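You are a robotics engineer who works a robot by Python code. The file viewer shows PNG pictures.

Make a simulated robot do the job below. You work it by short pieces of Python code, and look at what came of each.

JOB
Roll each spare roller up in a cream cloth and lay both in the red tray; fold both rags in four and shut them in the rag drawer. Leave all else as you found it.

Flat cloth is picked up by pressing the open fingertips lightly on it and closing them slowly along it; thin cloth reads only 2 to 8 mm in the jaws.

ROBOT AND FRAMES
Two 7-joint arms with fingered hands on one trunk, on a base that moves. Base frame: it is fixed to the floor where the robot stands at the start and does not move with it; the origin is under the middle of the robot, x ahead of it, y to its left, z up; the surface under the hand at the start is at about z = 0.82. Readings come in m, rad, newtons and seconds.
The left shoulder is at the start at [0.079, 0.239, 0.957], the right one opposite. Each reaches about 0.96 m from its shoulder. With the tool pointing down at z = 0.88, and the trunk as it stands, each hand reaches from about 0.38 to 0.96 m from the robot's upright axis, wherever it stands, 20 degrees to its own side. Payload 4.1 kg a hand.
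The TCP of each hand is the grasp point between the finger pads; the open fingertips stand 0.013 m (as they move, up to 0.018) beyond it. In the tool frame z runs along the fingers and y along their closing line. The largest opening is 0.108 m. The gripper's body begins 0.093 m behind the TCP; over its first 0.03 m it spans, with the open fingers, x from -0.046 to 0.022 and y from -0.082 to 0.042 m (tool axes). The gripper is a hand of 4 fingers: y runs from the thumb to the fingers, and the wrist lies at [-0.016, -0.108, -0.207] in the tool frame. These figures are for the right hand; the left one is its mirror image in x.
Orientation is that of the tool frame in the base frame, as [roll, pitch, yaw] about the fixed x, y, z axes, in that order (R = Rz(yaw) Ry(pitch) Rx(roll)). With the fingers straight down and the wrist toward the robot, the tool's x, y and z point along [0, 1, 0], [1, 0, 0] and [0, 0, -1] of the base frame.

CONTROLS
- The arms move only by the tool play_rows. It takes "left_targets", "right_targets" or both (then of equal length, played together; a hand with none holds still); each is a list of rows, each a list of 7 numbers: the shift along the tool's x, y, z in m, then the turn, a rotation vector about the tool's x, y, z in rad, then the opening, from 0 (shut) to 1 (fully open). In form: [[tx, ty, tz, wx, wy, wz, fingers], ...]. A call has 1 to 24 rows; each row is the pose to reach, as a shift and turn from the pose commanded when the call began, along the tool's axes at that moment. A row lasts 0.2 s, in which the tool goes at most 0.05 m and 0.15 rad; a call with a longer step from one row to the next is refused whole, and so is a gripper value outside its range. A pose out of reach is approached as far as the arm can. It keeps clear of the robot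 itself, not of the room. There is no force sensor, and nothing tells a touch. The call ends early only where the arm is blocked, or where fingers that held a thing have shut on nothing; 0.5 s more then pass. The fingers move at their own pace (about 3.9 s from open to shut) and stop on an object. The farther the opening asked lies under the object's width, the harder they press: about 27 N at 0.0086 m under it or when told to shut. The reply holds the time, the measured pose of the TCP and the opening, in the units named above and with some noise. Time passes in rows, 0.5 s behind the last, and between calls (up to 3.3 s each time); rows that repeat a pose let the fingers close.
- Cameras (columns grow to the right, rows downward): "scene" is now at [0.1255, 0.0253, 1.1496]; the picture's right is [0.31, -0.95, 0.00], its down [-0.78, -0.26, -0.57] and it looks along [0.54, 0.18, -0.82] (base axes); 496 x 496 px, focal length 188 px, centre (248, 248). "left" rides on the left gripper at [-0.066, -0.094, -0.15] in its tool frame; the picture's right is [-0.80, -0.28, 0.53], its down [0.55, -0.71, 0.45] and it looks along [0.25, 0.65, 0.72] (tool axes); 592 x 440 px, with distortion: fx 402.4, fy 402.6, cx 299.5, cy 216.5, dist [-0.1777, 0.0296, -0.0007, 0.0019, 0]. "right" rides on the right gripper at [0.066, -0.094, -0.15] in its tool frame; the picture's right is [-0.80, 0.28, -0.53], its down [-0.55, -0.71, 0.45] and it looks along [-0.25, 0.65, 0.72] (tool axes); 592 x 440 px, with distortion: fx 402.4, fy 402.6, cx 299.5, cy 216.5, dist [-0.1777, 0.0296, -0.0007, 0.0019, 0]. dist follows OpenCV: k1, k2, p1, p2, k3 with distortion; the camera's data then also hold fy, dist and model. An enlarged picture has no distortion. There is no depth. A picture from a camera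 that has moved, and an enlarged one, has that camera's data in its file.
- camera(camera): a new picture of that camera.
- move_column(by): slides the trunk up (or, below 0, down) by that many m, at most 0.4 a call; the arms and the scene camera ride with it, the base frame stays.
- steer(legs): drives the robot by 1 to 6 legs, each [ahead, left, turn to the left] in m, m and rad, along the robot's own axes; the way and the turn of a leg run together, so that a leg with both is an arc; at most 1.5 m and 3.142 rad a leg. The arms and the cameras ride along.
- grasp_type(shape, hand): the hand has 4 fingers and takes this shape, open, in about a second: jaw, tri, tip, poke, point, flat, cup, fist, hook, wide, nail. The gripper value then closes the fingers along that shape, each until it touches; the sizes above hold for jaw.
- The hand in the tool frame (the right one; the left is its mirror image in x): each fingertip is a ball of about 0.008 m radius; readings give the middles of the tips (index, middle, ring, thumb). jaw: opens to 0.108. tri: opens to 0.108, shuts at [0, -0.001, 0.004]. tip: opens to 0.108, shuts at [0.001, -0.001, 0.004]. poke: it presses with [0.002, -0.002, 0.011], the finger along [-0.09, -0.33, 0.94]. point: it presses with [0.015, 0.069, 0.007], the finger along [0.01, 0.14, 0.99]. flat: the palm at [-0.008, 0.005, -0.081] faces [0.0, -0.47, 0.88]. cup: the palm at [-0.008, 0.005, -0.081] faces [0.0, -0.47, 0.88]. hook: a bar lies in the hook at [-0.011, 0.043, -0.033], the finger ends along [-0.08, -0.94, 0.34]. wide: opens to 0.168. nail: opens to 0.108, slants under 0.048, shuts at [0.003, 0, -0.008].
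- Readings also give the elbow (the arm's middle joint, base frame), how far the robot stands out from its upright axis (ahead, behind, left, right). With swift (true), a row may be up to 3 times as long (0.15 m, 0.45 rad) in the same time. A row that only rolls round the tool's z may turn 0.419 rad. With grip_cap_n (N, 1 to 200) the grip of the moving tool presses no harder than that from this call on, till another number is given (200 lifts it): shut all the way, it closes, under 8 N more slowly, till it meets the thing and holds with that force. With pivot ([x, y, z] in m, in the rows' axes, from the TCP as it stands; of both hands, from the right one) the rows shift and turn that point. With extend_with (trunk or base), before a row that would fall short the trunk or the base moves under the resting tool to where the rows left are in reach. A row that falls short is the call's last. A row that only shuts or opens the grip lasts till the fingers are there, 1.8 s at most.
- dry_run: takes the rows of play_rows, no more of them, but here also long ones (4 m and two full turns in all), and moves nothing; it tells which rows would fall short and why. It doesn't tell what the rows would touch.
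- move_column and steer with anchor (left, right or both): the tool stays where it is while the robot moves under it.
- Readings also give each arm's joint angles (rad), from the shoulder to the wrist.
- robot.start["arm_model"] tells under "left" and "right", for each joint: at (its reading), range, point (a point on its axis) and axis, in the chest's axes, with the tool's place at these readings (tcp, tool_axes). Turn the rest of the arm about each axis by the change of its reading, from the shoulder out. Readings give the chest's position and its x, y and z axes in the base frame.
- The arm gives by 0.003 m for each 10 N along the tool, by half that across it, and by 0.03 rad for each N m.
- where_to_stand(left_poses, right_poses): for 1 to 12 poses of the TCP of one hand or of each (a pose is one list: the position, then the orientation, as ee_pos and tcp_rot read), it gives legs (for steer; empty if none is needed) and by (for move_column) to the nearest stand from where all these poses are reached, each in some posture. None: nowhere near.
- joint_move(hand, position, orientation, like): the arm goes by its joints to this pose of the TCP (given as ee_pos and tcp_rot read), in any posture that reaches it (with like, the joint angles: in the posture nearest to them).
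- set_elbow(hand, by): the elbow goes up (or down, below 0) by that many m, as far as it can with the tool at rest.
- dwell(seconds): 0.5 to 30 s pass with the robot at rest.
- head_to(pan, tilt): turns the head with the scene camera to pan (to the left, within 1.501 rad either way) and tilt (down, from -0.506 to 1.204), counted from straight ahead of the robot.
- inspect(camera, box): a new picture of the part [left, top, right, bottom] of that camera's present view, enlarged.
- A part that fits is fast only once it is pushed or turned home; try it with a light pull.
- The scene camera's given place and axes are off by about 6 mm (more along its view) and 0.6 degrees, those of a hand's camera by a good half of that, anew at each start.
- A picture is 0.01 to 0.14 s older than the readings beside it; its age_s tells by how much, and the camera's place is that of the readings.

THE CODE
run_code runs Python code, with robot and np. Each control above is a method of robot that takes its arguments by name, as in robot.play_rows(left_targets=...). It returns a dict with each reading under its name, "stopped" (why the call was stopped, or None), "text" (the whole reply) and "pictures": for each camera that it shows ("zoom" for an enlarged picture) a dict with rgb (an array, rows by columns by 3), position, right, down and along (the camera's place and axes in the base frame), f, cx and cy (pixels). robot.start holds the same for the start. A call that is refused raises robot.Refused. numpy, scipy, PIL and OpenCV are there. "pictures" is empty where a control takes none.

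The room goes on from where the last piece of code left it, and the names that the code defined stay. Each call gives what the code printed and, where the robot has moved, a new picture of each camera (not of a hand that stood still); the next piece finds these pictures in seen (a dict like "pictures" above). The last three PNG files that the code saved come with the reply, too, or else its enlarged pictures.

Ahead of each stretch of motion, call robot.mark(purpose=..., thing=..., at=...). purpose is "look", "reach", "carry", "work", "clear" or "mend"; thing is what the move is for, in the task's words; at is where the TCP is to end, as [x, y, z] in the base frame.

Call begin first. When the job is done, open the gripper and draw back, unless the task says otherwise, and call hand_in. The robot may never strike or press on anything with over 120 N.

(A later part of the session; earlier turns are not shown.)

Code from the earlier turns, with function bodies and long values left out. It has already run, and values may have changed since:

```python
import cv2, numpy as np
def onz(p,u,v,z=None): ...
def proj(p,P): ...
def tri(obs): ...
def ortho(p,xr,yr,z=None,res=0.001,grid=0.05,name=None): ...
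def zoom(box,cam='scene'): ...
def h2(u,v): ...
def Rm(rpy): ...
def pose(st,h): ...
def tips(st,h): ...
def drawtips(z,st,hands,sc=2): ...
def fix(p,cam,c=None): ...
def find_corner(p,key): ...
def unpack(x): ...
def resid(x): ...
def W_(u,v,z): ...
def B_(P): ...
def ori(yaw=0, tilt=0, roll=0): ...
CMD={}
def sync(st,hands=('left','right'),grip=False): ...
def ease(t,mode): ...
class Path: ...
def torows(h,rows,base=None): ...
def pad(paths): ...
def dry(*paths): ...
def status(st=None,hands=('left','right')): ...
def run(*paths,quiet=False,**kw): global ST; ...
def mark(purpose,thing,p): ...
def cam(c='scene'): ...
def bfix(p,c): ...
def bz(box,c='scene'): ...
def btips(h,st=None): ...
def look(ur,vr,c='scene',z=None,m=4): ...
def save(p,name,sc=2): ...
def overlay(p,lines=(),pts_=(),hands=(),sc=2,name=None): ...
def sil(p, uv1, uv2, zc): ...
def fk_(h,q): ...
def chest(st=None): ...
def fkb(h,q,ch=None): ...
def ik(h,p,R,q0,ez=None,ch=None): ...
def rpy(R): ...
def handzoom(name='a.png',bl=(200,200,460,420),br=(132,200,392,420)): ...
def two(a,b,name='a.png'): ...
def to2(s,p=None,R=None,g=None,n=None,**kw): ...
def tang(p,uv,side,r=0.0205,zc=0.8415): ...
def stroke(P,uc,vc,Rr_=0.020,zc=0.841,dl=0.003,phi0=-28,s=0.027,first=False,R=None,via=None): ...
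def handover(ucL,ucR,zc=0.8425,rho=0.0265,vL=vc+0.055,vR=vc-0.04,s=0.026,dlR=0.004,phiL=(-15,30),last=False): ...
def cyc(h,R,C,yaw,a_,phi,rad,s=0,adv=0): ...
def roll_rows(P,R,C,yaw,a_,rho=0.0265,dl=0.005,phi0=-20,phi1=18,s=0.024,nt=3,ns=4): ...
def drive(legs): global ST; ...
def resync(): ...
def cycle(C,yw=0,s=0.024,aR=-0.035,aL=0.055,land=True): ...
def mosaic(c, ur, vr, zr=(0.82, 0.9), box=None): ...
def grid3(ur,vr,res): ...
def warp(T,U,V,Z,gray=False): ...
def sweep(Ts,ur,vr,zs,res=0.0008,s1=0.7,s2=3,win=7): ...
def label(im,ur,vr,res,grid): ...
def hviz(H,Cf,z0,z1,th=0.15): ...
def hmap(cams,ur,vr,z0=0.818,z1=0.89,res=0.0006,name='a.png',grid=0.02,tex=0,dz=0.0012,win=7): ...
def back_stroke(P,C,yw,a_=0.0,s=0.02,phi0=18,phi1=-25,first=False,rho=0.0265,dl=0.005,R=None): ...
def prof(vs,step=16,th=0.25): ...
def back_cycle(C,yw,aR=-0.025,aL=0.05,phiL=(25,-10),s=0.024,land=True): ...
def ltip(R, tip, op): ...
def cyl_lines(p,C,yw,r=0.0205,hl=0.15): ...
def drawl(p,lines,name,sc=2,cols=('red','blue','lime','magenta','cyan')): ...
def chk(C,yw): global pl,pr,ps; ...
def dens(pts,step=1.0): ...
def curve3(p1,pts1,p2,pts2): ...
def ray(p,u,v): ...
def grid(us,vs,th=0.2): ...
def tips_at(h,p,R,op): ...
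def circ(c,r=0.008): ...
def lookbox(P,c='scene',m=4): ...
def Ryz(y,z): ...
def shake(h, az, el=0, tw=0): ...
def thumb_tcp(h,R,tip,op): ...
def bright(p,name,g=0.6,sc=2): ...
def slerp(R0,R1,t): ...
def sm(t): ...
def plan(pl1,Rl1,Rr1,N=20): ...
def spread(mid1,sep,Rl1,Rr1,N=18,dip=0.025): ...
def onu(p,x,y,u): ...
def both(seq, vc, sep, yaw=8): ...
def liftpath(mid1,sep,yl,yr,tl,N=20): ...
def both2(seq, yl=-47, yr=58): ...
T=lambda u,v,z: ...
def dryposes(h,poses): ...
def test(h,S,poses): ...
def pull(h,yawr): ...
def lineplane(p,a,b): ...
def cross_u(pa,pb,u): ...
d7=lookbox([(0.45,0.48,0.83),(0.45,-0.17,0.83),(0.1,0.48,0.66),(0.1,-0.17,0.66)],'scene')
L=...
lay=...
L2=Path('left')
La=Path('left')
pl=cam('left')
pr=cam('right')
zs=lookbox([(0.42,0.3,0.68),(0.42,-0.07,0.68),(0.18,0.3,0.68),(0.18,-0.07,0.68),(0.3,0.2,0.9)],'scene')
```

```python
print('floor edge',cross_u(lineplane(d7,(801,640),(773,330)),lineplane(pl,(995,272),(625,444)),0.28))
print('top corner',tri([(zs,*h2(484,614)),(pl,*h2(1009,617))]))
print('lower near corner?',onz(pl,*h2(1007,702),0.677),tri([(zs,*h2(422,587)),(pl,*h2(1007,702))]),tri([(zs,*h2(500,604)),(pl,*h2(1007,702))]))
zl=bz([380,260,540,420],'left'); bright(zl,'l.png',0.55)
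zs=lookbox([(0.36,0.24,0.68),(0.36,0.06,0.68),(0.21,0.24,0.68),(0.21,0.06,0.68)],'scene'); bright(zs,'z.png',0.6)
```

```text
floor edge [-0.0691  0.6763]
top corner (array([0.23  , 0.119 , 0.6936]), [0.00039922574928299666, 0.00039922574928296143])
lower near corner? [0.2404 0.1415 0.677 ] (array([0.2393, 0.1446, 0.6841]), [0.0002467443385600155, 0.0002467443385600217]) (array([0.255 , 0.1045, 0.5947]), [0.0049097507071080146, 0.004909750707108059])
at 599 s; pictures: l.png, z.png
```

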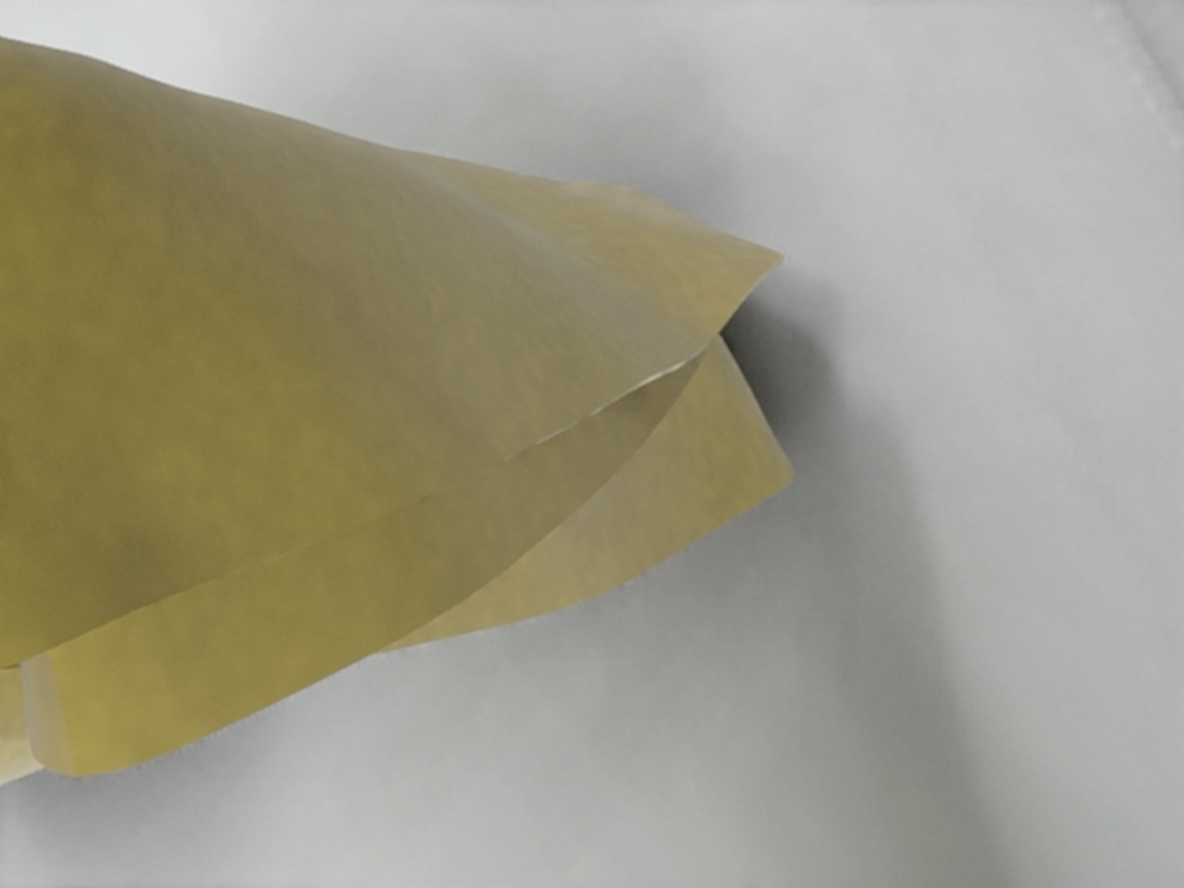

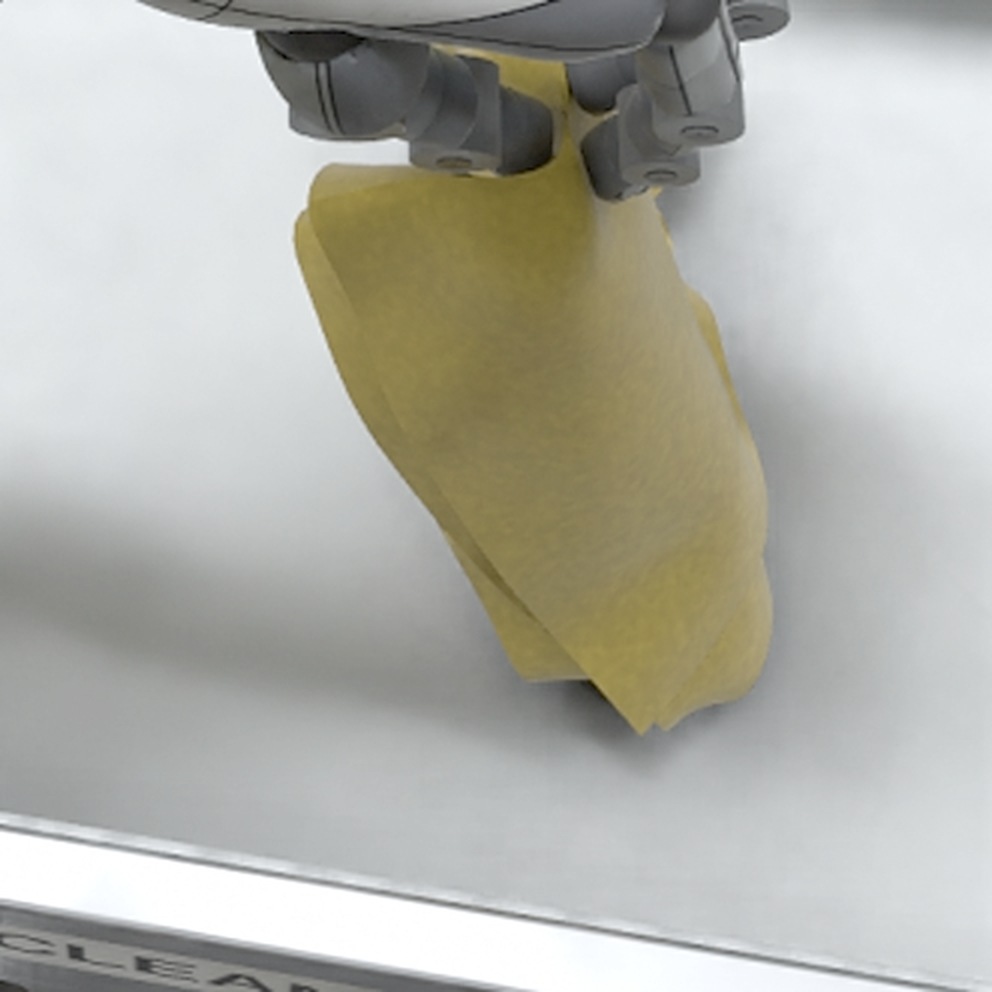

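```python
L=Path('left').to(np.array([0.303,0.07,0.895]),ori(-80,-38),0.0,11,via=[np.array([0.303,0.135,0.885])])
r=dry(L)
if r['text'].startswith('every'):
    mark('mend','yellow rag',L.rows[-1][0]); run(L)
    pl=cam('left'); bright(pl,'l.png',0.7)
    zs=lookbox([(0.42,0.25,0.68),(0.42,-0.07,0.68),(0.18,0.25,0.68),(0.18,-0.07,0.68),(0.3,0.1,0.92)],'scene'); bright(zs,'z.png',0.8)
```

```text
11 rows; every row is in reach
left fingertips at the last pose, as now bent (base frame): [[0.299, 0.045, 0.886], [0.317, 0.047, 0.886], [0.334, 0.049, 0.89], [0.303, 0.057, 0.898]]
NOTE: ["left joints allow a turn about the tool's z of: [1.571, -1.571]"]
t 603.3 chest z 1.2969
left at [0.3021 0.0699 0.8959] err mm [-0.9 -0.1  0.9] rot [ 0.001  0.    -0.001] w 0.0068 q [1.412, 0.168, -1.646, 1.817, 1.293, -1.297, 0.576] elbow [0.35 0.36 1.23]
at 604 s; pictures: scene, left, l.png, z.png
```

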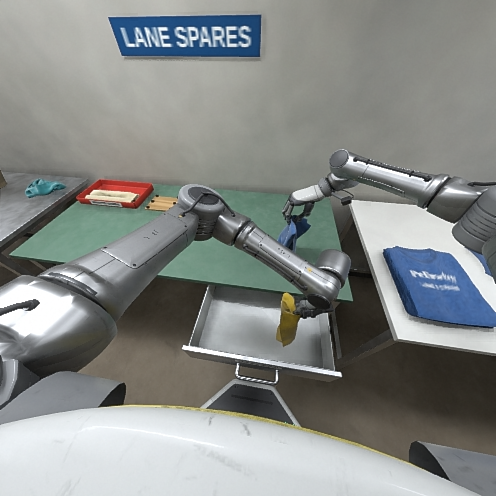

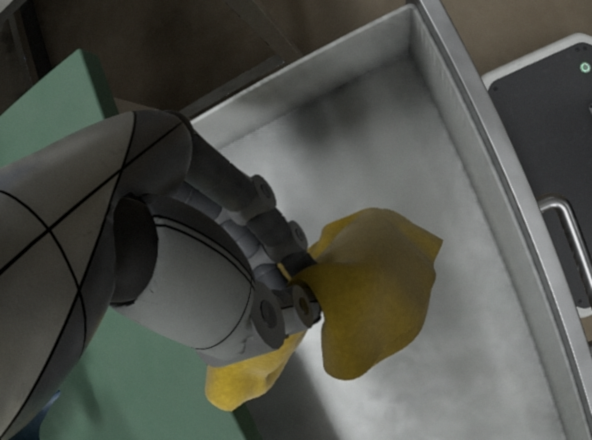

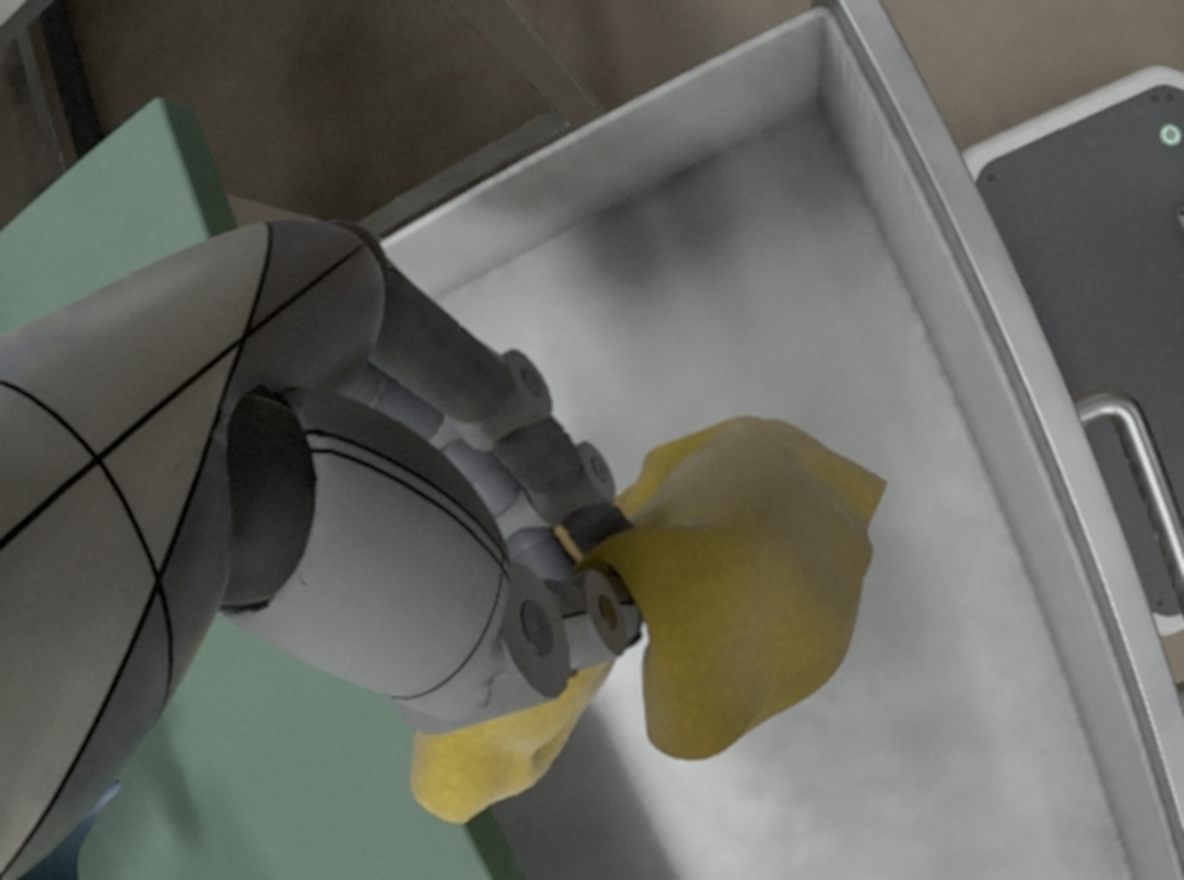

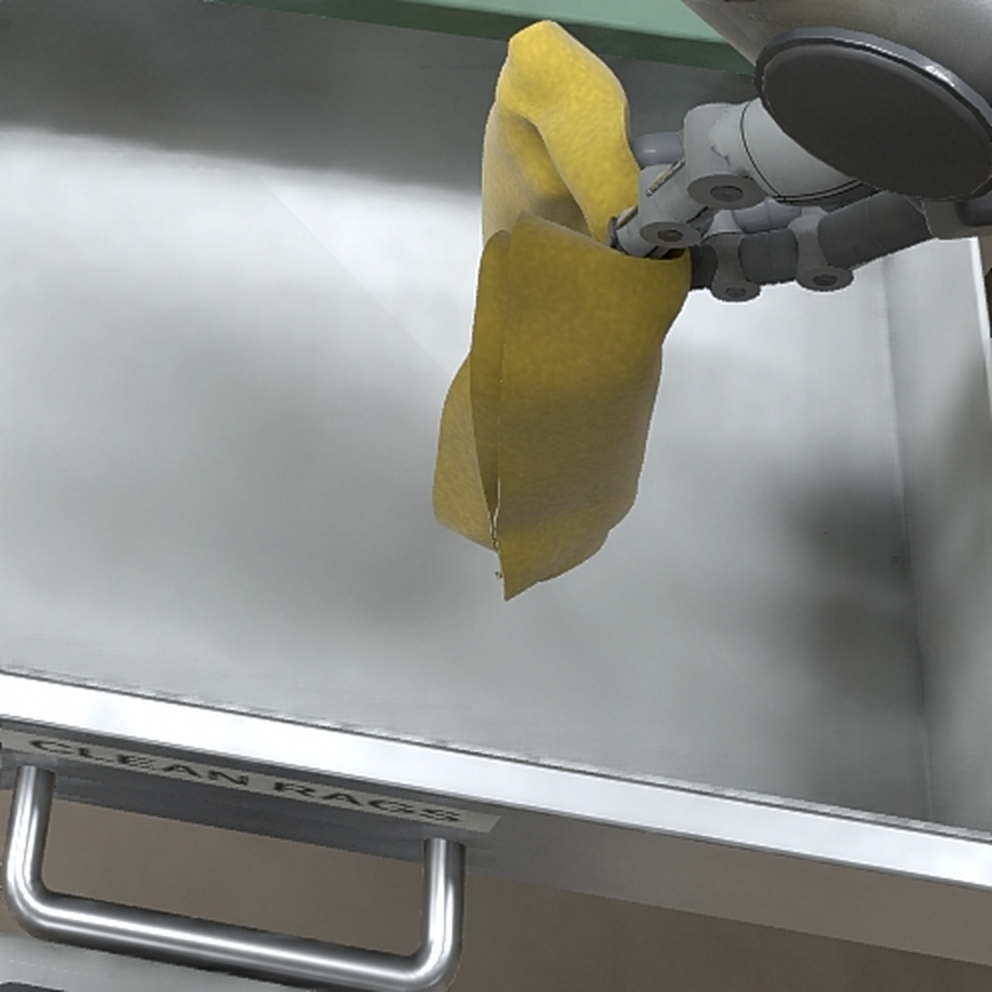

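```python
print('top near corner',tri([(zs,*h2(506,600)),(pl,*h2(886,482))]))
print('near crest end',tri([(zs,*h2(523,213)),(pl,*h2(680,757))]))
print('far crest end',tri([(zs,*h2(535,25)),(pl,*h2(450,820))]))
for z in (0.705,0.72): print(z,'lower near corner',onz(zs,*h2(436,520),z),'edge',onz(zs,*h2(490,547),z),onz(zs,*h2(545,580),z),onz(zs,*h2(603,545),z),onz(zs,*h2(635,500),z))
zs2=lookbox([(0.40,0.16,0.70),(0.40,0.0,0.70),(0.22,0.16,0.70),(0.22,0.0,0.70),(0.38,0.1,0.92)],'scene'); bright(zs2,'z.png',0.6)
```

```text
top near corner (array([0.2258, 0.0957, 0.762 ]), [0.0003102670733549441, 0.00031026707335494286])
near crest end (array([0.2972, 0.1119, 0.9057]), [0.0019403089328232357, 0.001940308932823181])
far crest end (array([0.3616, 0.1106, 0.9048]), [0.0031710308117681553, 0.0031710308117684333])
0.705 lower near corner [0.2639 0.1149 0.705 ] edge [0.2575 0.0945 0.705 ] [0.2493 0.0741 0.705 ] [0.2646 0.0529 0.705 ] [0.2823 0.0409 0.705 ]
0.72 lower near corner [0.2596 0.1164 0.72  ] edge [0.2533 0.0964 0.72  ] [0.2452 0.0763 0.72  ] [0.2602 0.0555 0.72  ] [0.2776 0.0438 0.72  ]
at 605 s; pictures: z.png
```

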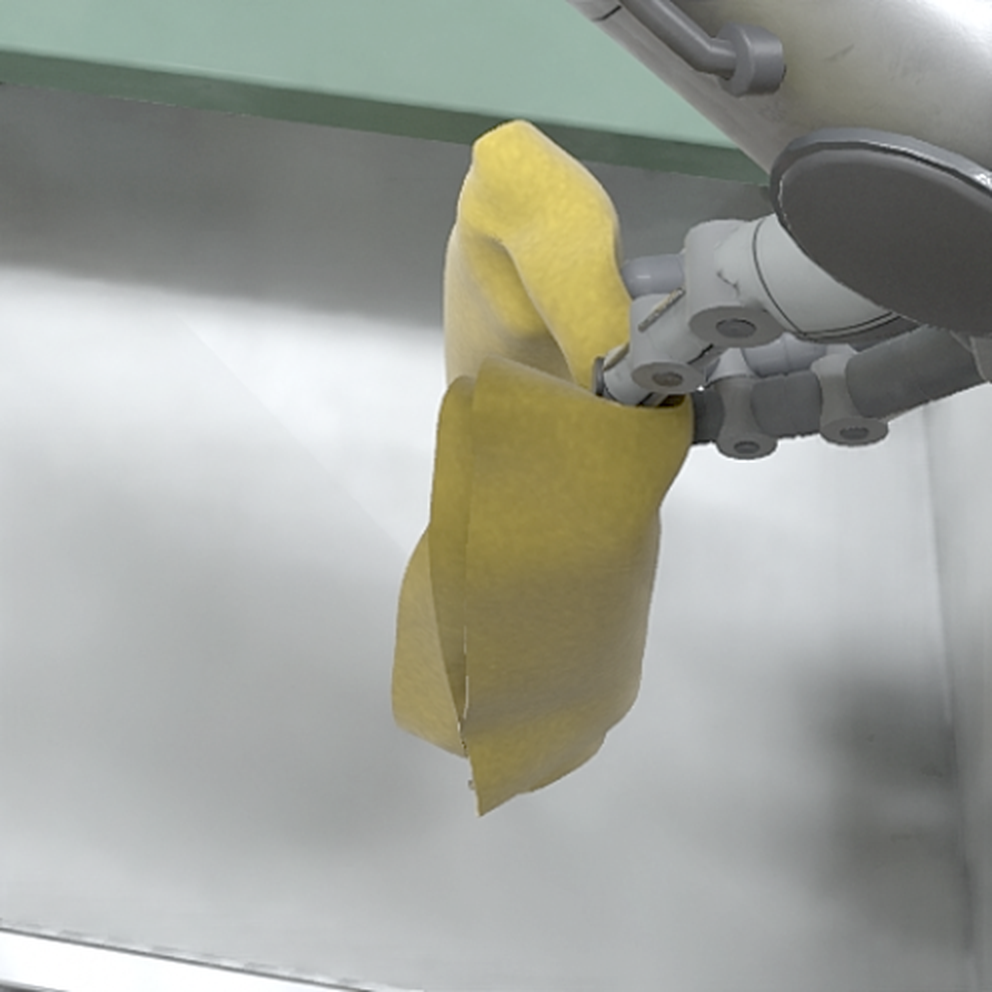

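```python
L=Path('left').to(np.array([0.295,0.06,0.905]),ori(-72,-15,28),0.0,7)
r=dry(L)
if r['text'].startswith('every'):
    mark('mend','yellow rag',L.rows[-1][0]); run(L)
    pl=cam('left'); bright(pl,'l.png',0.7)
    zs=lookbox([(0.42,0.2,0.68),(0.42,-0.07,0.68),(0.18,0.2,0.68),(0.18,-0.07,0.68),(0.36,0.1,0.95)],'scene'); bright(zs,'z.png',0.8)
```

```text
7 rows; every row is in reach
left fingertips at the last pose, as now bent (base frame): [[0.296, 0.032, 0.896], [0.311, 0.036, 0.904], [0.323, 0.042, 0.916], [0.294, 0.048, 0.904]]
NOTE: ["left joints allow a turn about the tool's z of: [2.094, -0.698]"]
t 606.5 chest z 1.2973
left at [0.2944 0.0603 0.9061] err mm [-0.6  0.3  1.1] rot [ 0.    -0.001 -0.005] w 0.0068 q [1.386, 0.162, -1.883, 2.119, 0.482, -1.489, 1.133] elbow [0.35 0.36 1.22]
at 608 s; pictures: scene, left, l.png, z.png
```

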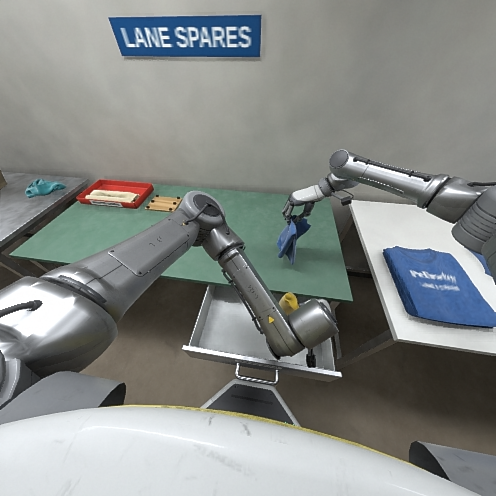

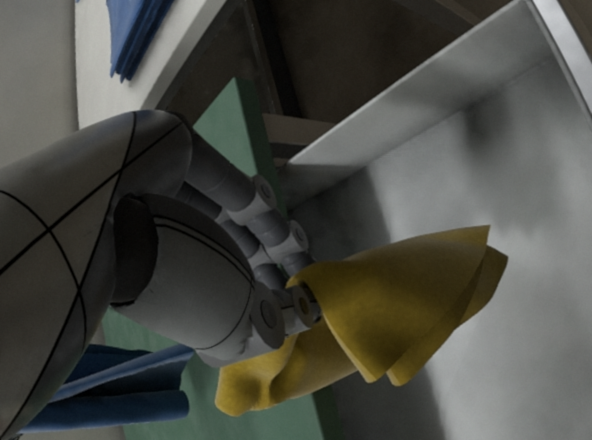

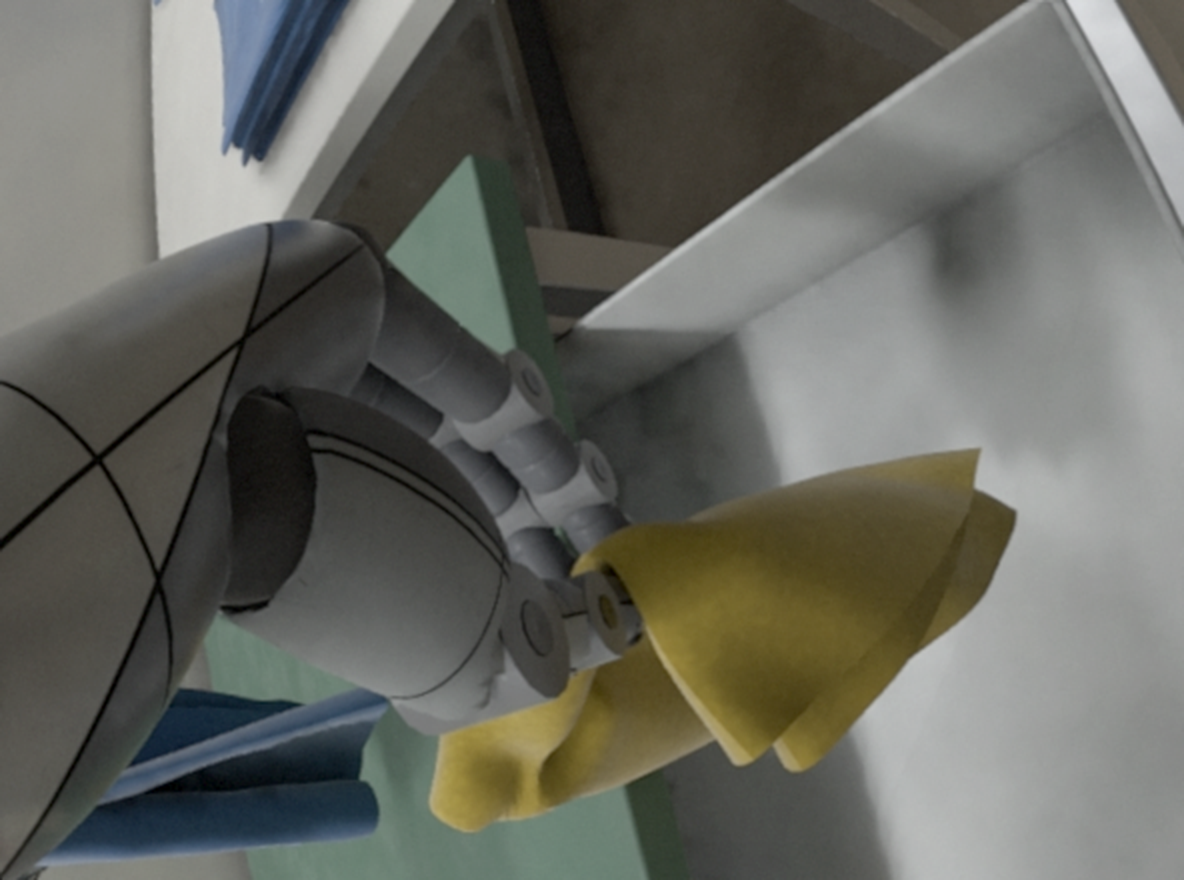

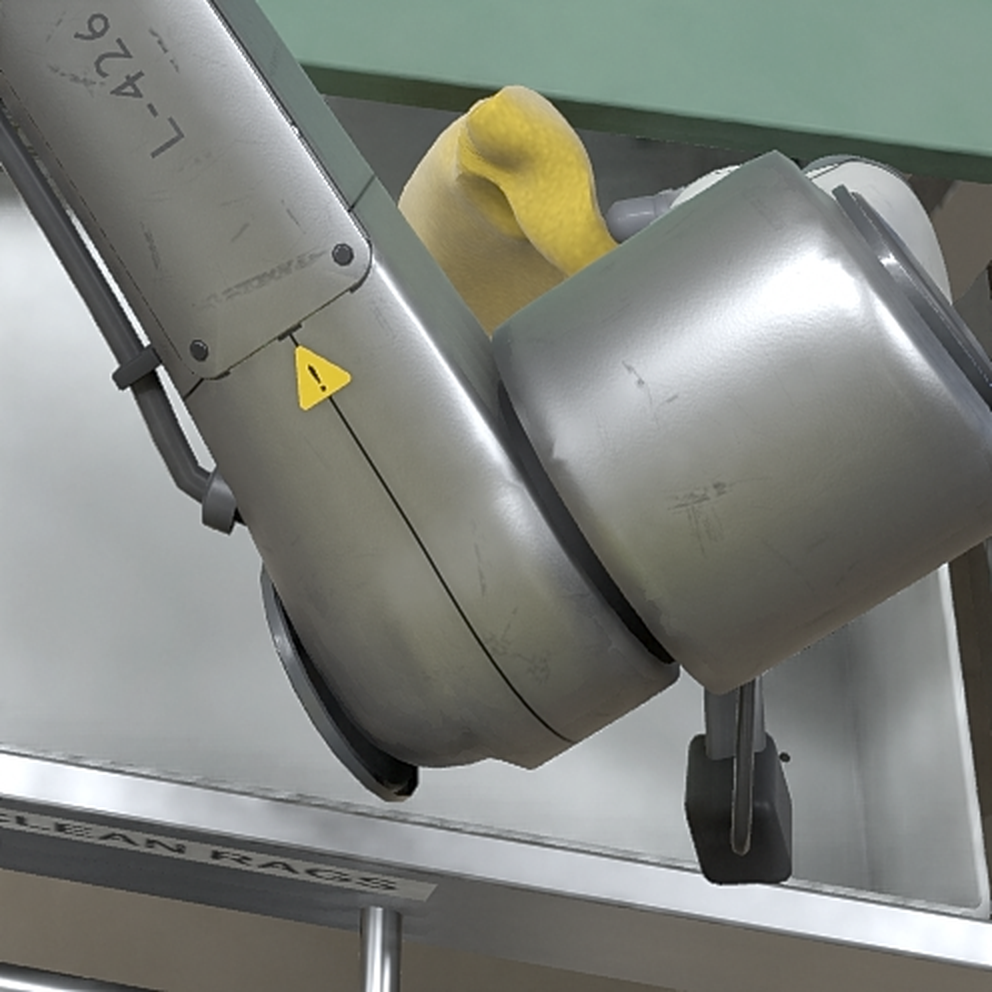

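```python
tcp=CMD['left'][0]
def atdist(p,x,y,dist,c):
    o,d=ray(p,*h2(x,y)); b=d@(o-c); q=b*b-((o-c)@(o-c)-dist**2)
    return None if q<0 else (o+d*(-b+np.sqrt(q))-c)
for nm,(x,y),ds in [('top corner',(979,449),(0.157,)),('lower corner',(1016,512),(0.185,0.195,0.205)),('lower edge',(975,490),(0.195,)),('lower side',(980,600),(0.15,0.17)),('lower side2',(925,650),(0.12,0.14)),('crest end',(745,765),(0.05,0.06,0.07)),('inner crest end',(798,770),(0.06,0.07,0.08))]:
    print(nm,[atdist(pl,x,y,d,tcp) for d in ds])
print('far crest',tri([(zs,*h2(500,95)),(pl,*h2(460,828))])[0]-tcp)
zl=bz([400,190,540,350],'left'); bright(zl,'l.png',0.55)
```

```text
top corner [array([-0.032 , -0.0142, -0.1531])]
lower corner [array([-0.025,  0.01 , -0.183]), array([-0.0207,  0.01  , -0.1936]), array([-0.0163,  0.0101, -0.2041])]
lower edge [array([-0.0067, -0.0029, -0.1949])]
lower side [array([-0.0193,  0.0348, -0.1446]), array([-0.0089,  0.0369, -0.1657])]
lower side2 [array([-0.0132,  0.043 , -0.1113]), array([-0.0007,  0.0461, -0.1322])]
crest end [None, array([-0.0043,  0.0518, -0.03  ]), array([ 0.0077,  0.0553, -0.0422])]
inner crest end [None, array([-0.0123,  0.0565, -0.0395]), array([-0.001 ,  0.0604, -0.0524])]
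far crest [0.0564 0.0484 0.0213]
at 608 s; pictures: l.png
```

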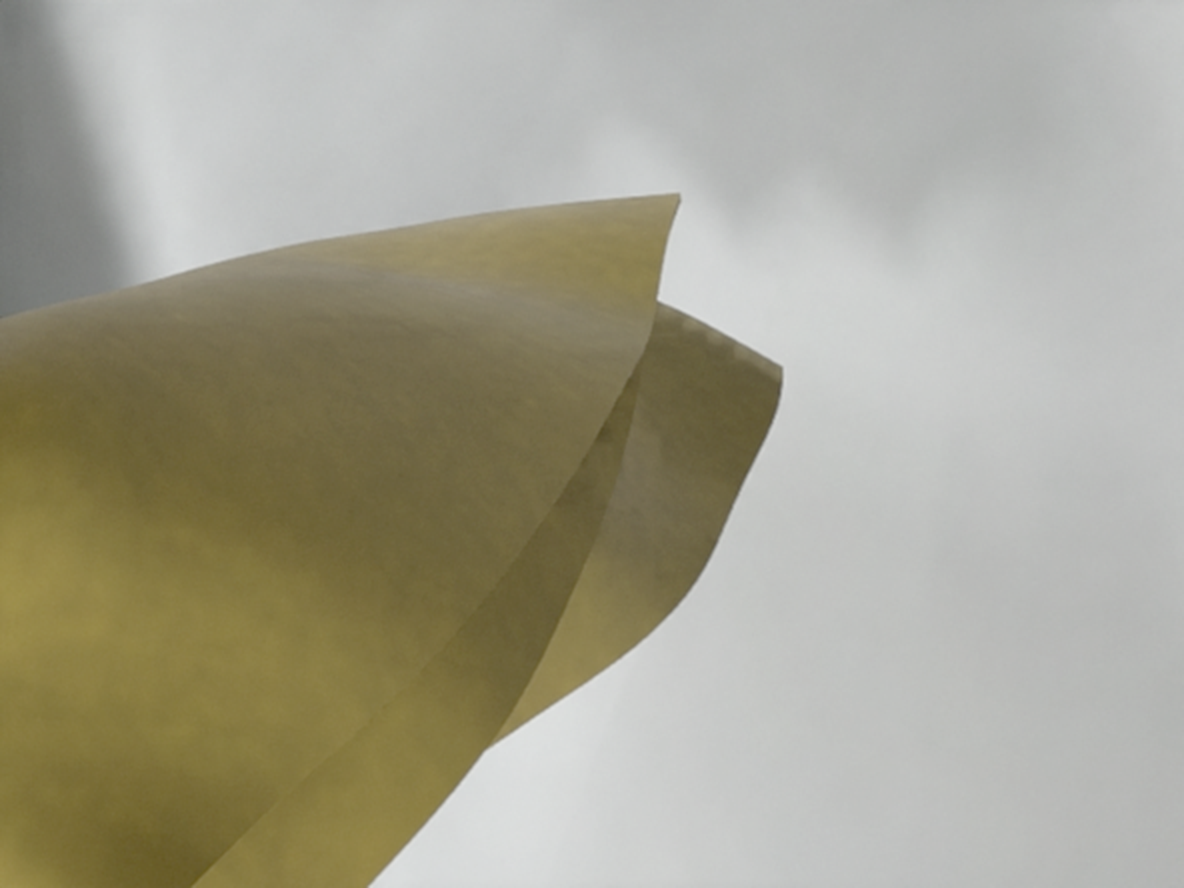

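```python
L=Path('left').to(np.array([0.277,0.045,0.879]),ori(-70,-14,28),0.0,4).hold(1)
for p,tl,ro in [((0.291,0.080,0.861),-11,28),((0.304,0.117,0.839),-7,27),((0.313,0.154,0.817),-3,23),((0.317,0.190,0.797),0,18),((0.316,0.219,0.782),2,13),((0.314,0.236,0.774),3,9)]:
    L.add(np.array(p),ori(-70,tl,ro),0.0)
r=dry(L)
if r['text'].startswith('every'):
    mark('carry','yellow rag',(0.303,0.345,0.695)); run(L)
    pl=cam('left'); bright(pl,'l.png',0.7)
    zs=lookbox([(0.42,0.32,0.68),(0.42,0.0,0.68),(0.18,0.32,0.68),(0.18,0.0,0.68)],'scene'); bright(zs,'z.png',0.8)
```

```text
11 rows; every row is in reach
left fingertips at the last pose, as now bent (base frame): [[0.324, 0.204, 0.77], [0.341, 0.209, 0.773], [0.355, 0.218, 0.778], [0.324, 0.222, 0.772]]
NOTE: ["left joints allow a turn about the tool's z of: [2.967, -2.618]"]
t 611.0 chest z 1.2973
left at [0.314  0.236  0.7748] err mm [-0.  -0.   0.8] rot [-0.001 -0.003  0.002] w 0.0068 q [1.019, 0.775, -2.063, 1.969, -0.339, -0.595, 1.347] elbow [0.27 0.62 1.16]
at 611 s; pictures: scene, left, l.png, z.png
```

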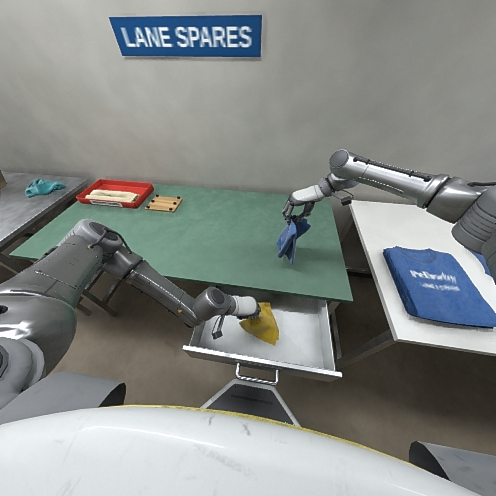

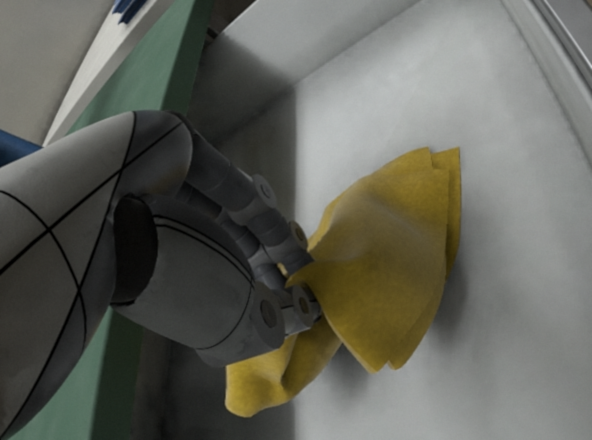

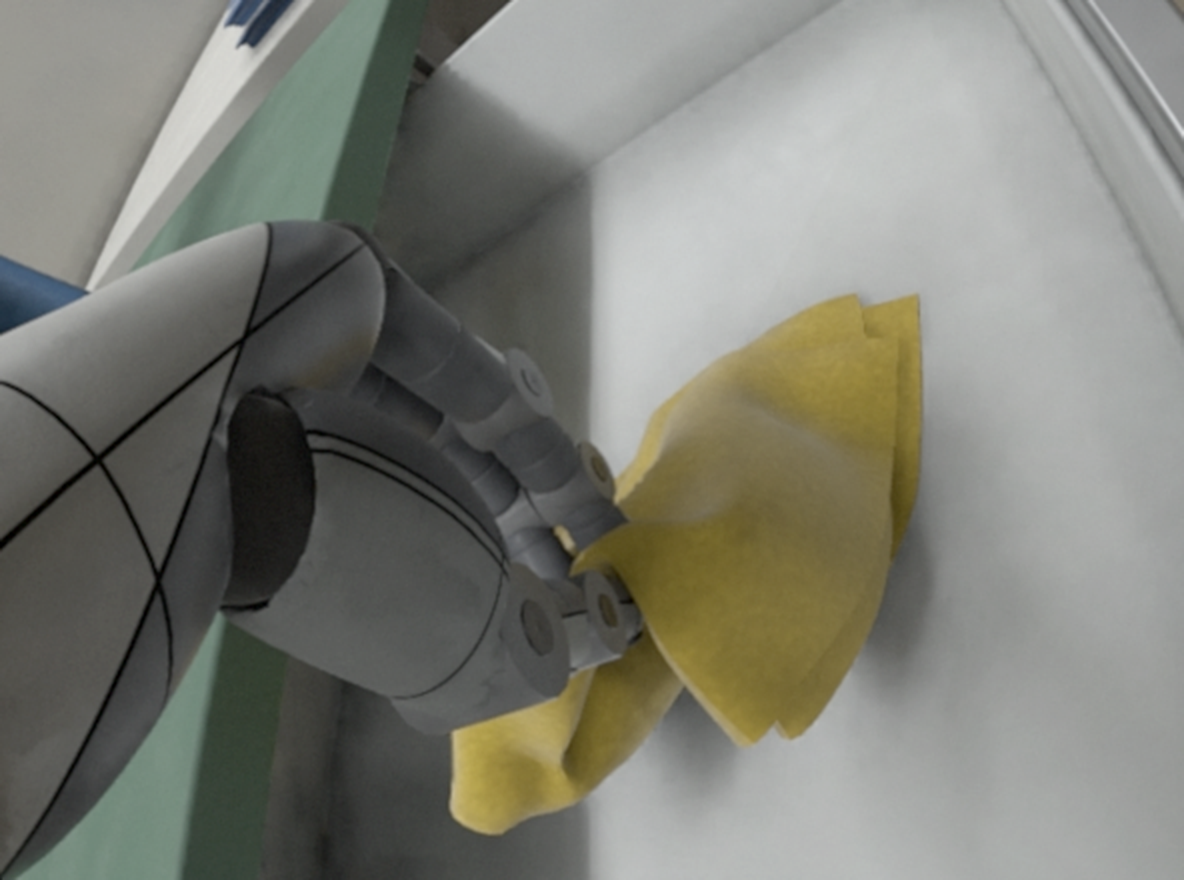

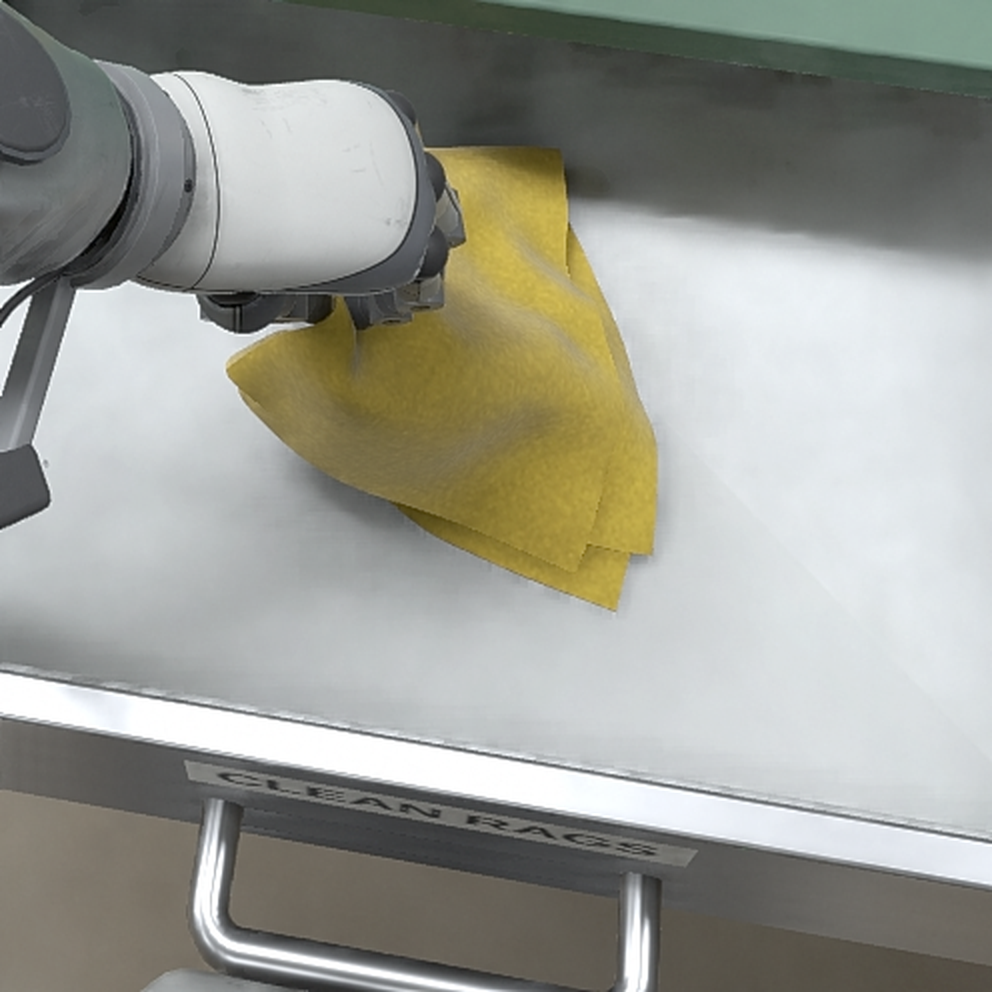

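```python
print([onz(zs,*h2(*q),0.68).round(3) for q in [(617,610),(653,553),(657,445),(570,222)]],onz(zs,*h2(562,150),0.695))
L=Path('left')
for p,ya,tl,ro in [((0.314,0.247,0.768),-71,3,8),((0.313,0.267,0.756),-73,3,6),((0.312,0.289,0.741),-76,3,4),((0.311,0.309,0.726),-79,2,2),((0.310,0.325,0.712),-81,2,1),((0.310,0.336,0.702),-83,1,0),((0.310,0.340,0.697),-84,1,0)]:
    L.add(np.array(p),ori(ya,tl,ro),0.0)
r=dry(L)
if r['text'].startswith('every'):
    mark('carry','yellow rag',L.rows[-1][0]); run(L)
    pl=cam('left'); bright(pl,'l.png',0.7)
    zs=lookbox([(0.42,0.45,0.68),(0.42,0.1,0.68),(0.18,0.45,0.68),(0.18,0.1,0.68)],'scene'); bright(zs,'z.png',0.8)
```

```text
[array([0.249, 0.117, 0.68 ]), array([0.27 , 0.104, 0.68 ]), array([0.31 , 0.104, 0.68 ]), array([0.395, 0.145, 0.68 ])] [0.4197 0.1511 0.695 ]
7 rows; every row is in reach
left fingertips at the last pose, as now bent (base frame): [[0.322, 0.309, 0.694], [0.34, 0.31, 0.694], [0.357, 0.315, 0.697], [0.328, 0.327, 0.697]]
NOTE: ["left joints allow a turn about the tool's z of: [4.712, -3.316]"]
t 613.4 chest z 1.2973
left at [0.3101 0.3408 0.6978] err mm [0.1 0.8 0.8] rot [-0.    -0.     0.001] w 0.0068 q [0.85, 0.901, -1.943, 1.627, -0.435, 0.058, 1.203] elbow [0.22 0.67 1.14]
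at 614 s; pictures: scene, left, l.png, z.png
```

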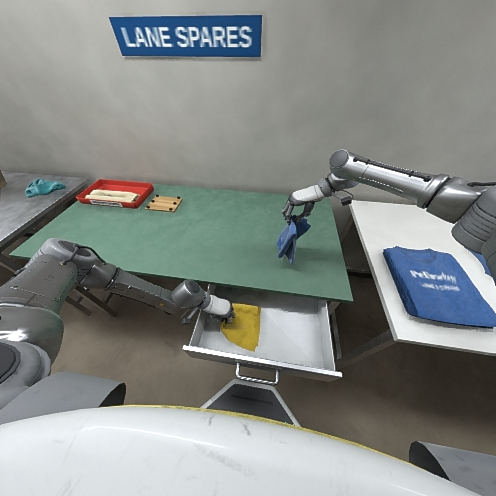

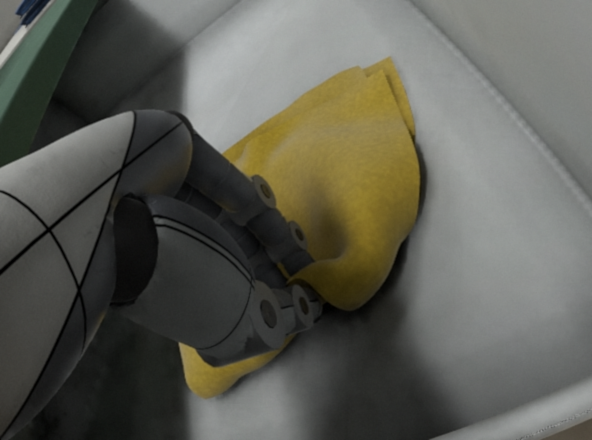

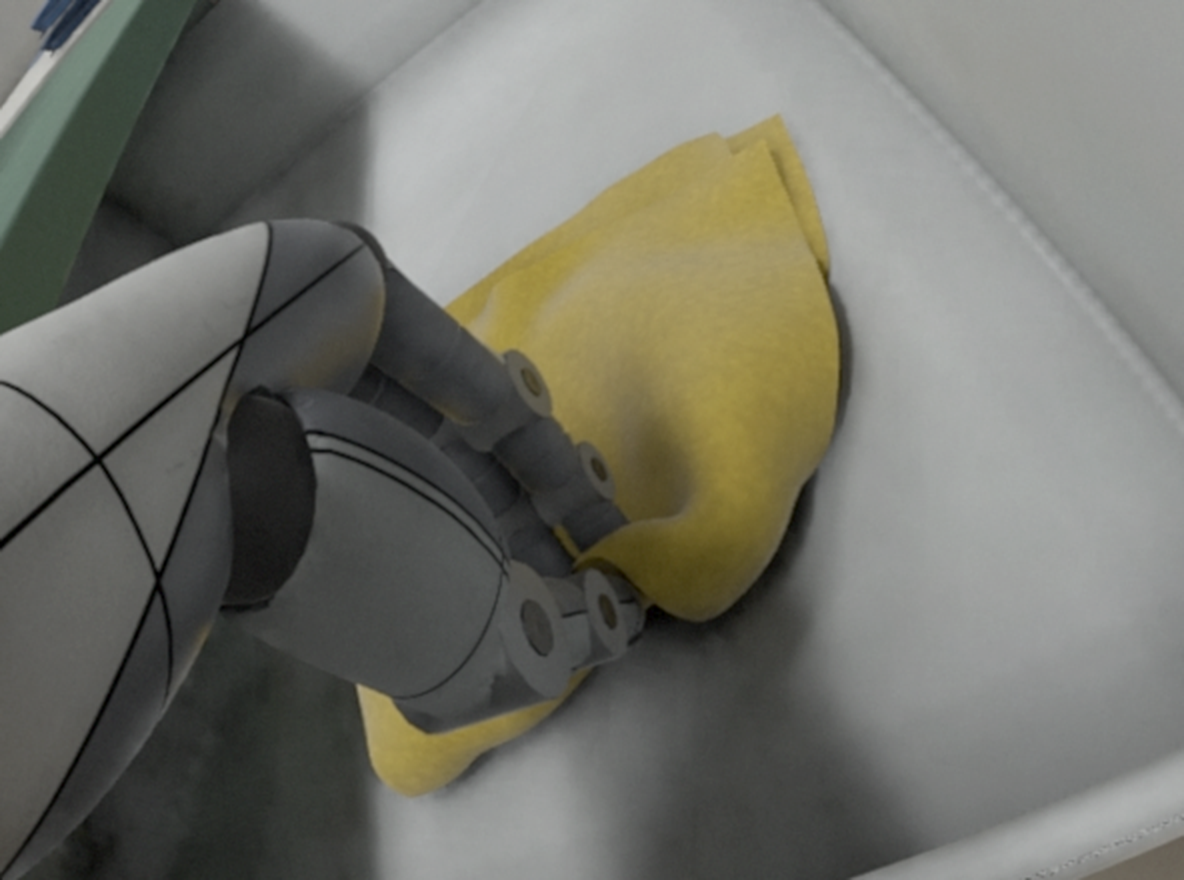

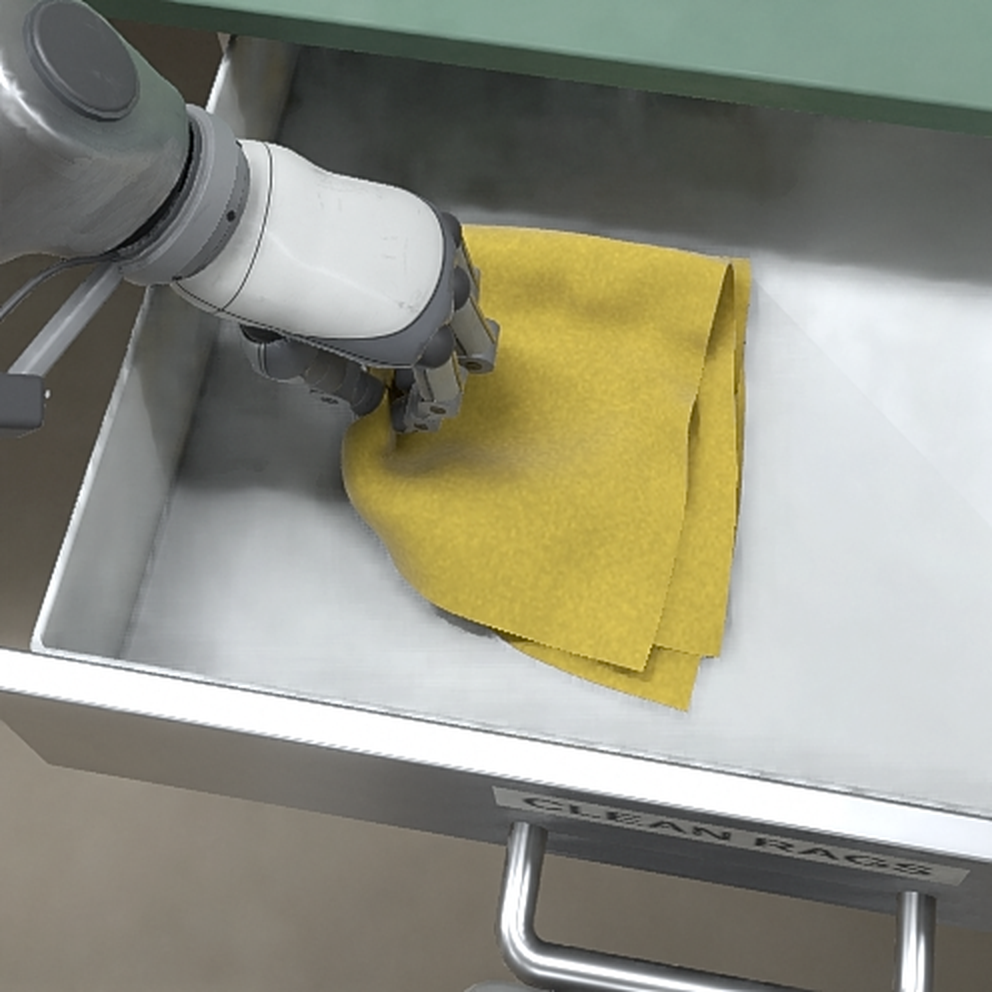

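```python
L=Path('left').to(np.array([0.308,0.325,0.748]),ori(-84,-32,0),0.0,7,via=[np.array([0.309,0.338,0.73])])
r=dry(L)
if r['text'].startswith('every'):
    mark('mend','yellow rag',L.rows[-1][0]); run(L)
    pl=cam('left'); bright(pl,'l.png',0.7)
    zs=lookbox([(0.42,0.45,0.68),(0.42,0.1,0.68),(0.18,0.45,0.68),(0.18,0.1,0.68)],'scene'); bright(zs,'z.png',0.8)
```

```text
7 rows; every row is in reach
left fingertips at the last pose, as now bent (base frame): [[0.319, 0.298, 0.739], [0.337, 0.299, 0.739], [0.354, 0.302, 0.744], [0.325, 0.312, 0.751]]
NOTE: ["left joints allow a turn about the tool's z of: [0.175, -2.443]"]
t 615.6 chest z 1.3
left at [0.3078 0.3249 0.7485] err mm [-0.2 -0.1  0.5] rot [ 0.003 -0.003  0.003] w 0.0065 q [1.511, 0.436, -2.552, 1.941, 0.487, -0.436, 1.077] elbow [0.36 0.47 1.28]
at 616 s; pictures: scene, left, l.png, z.png
```

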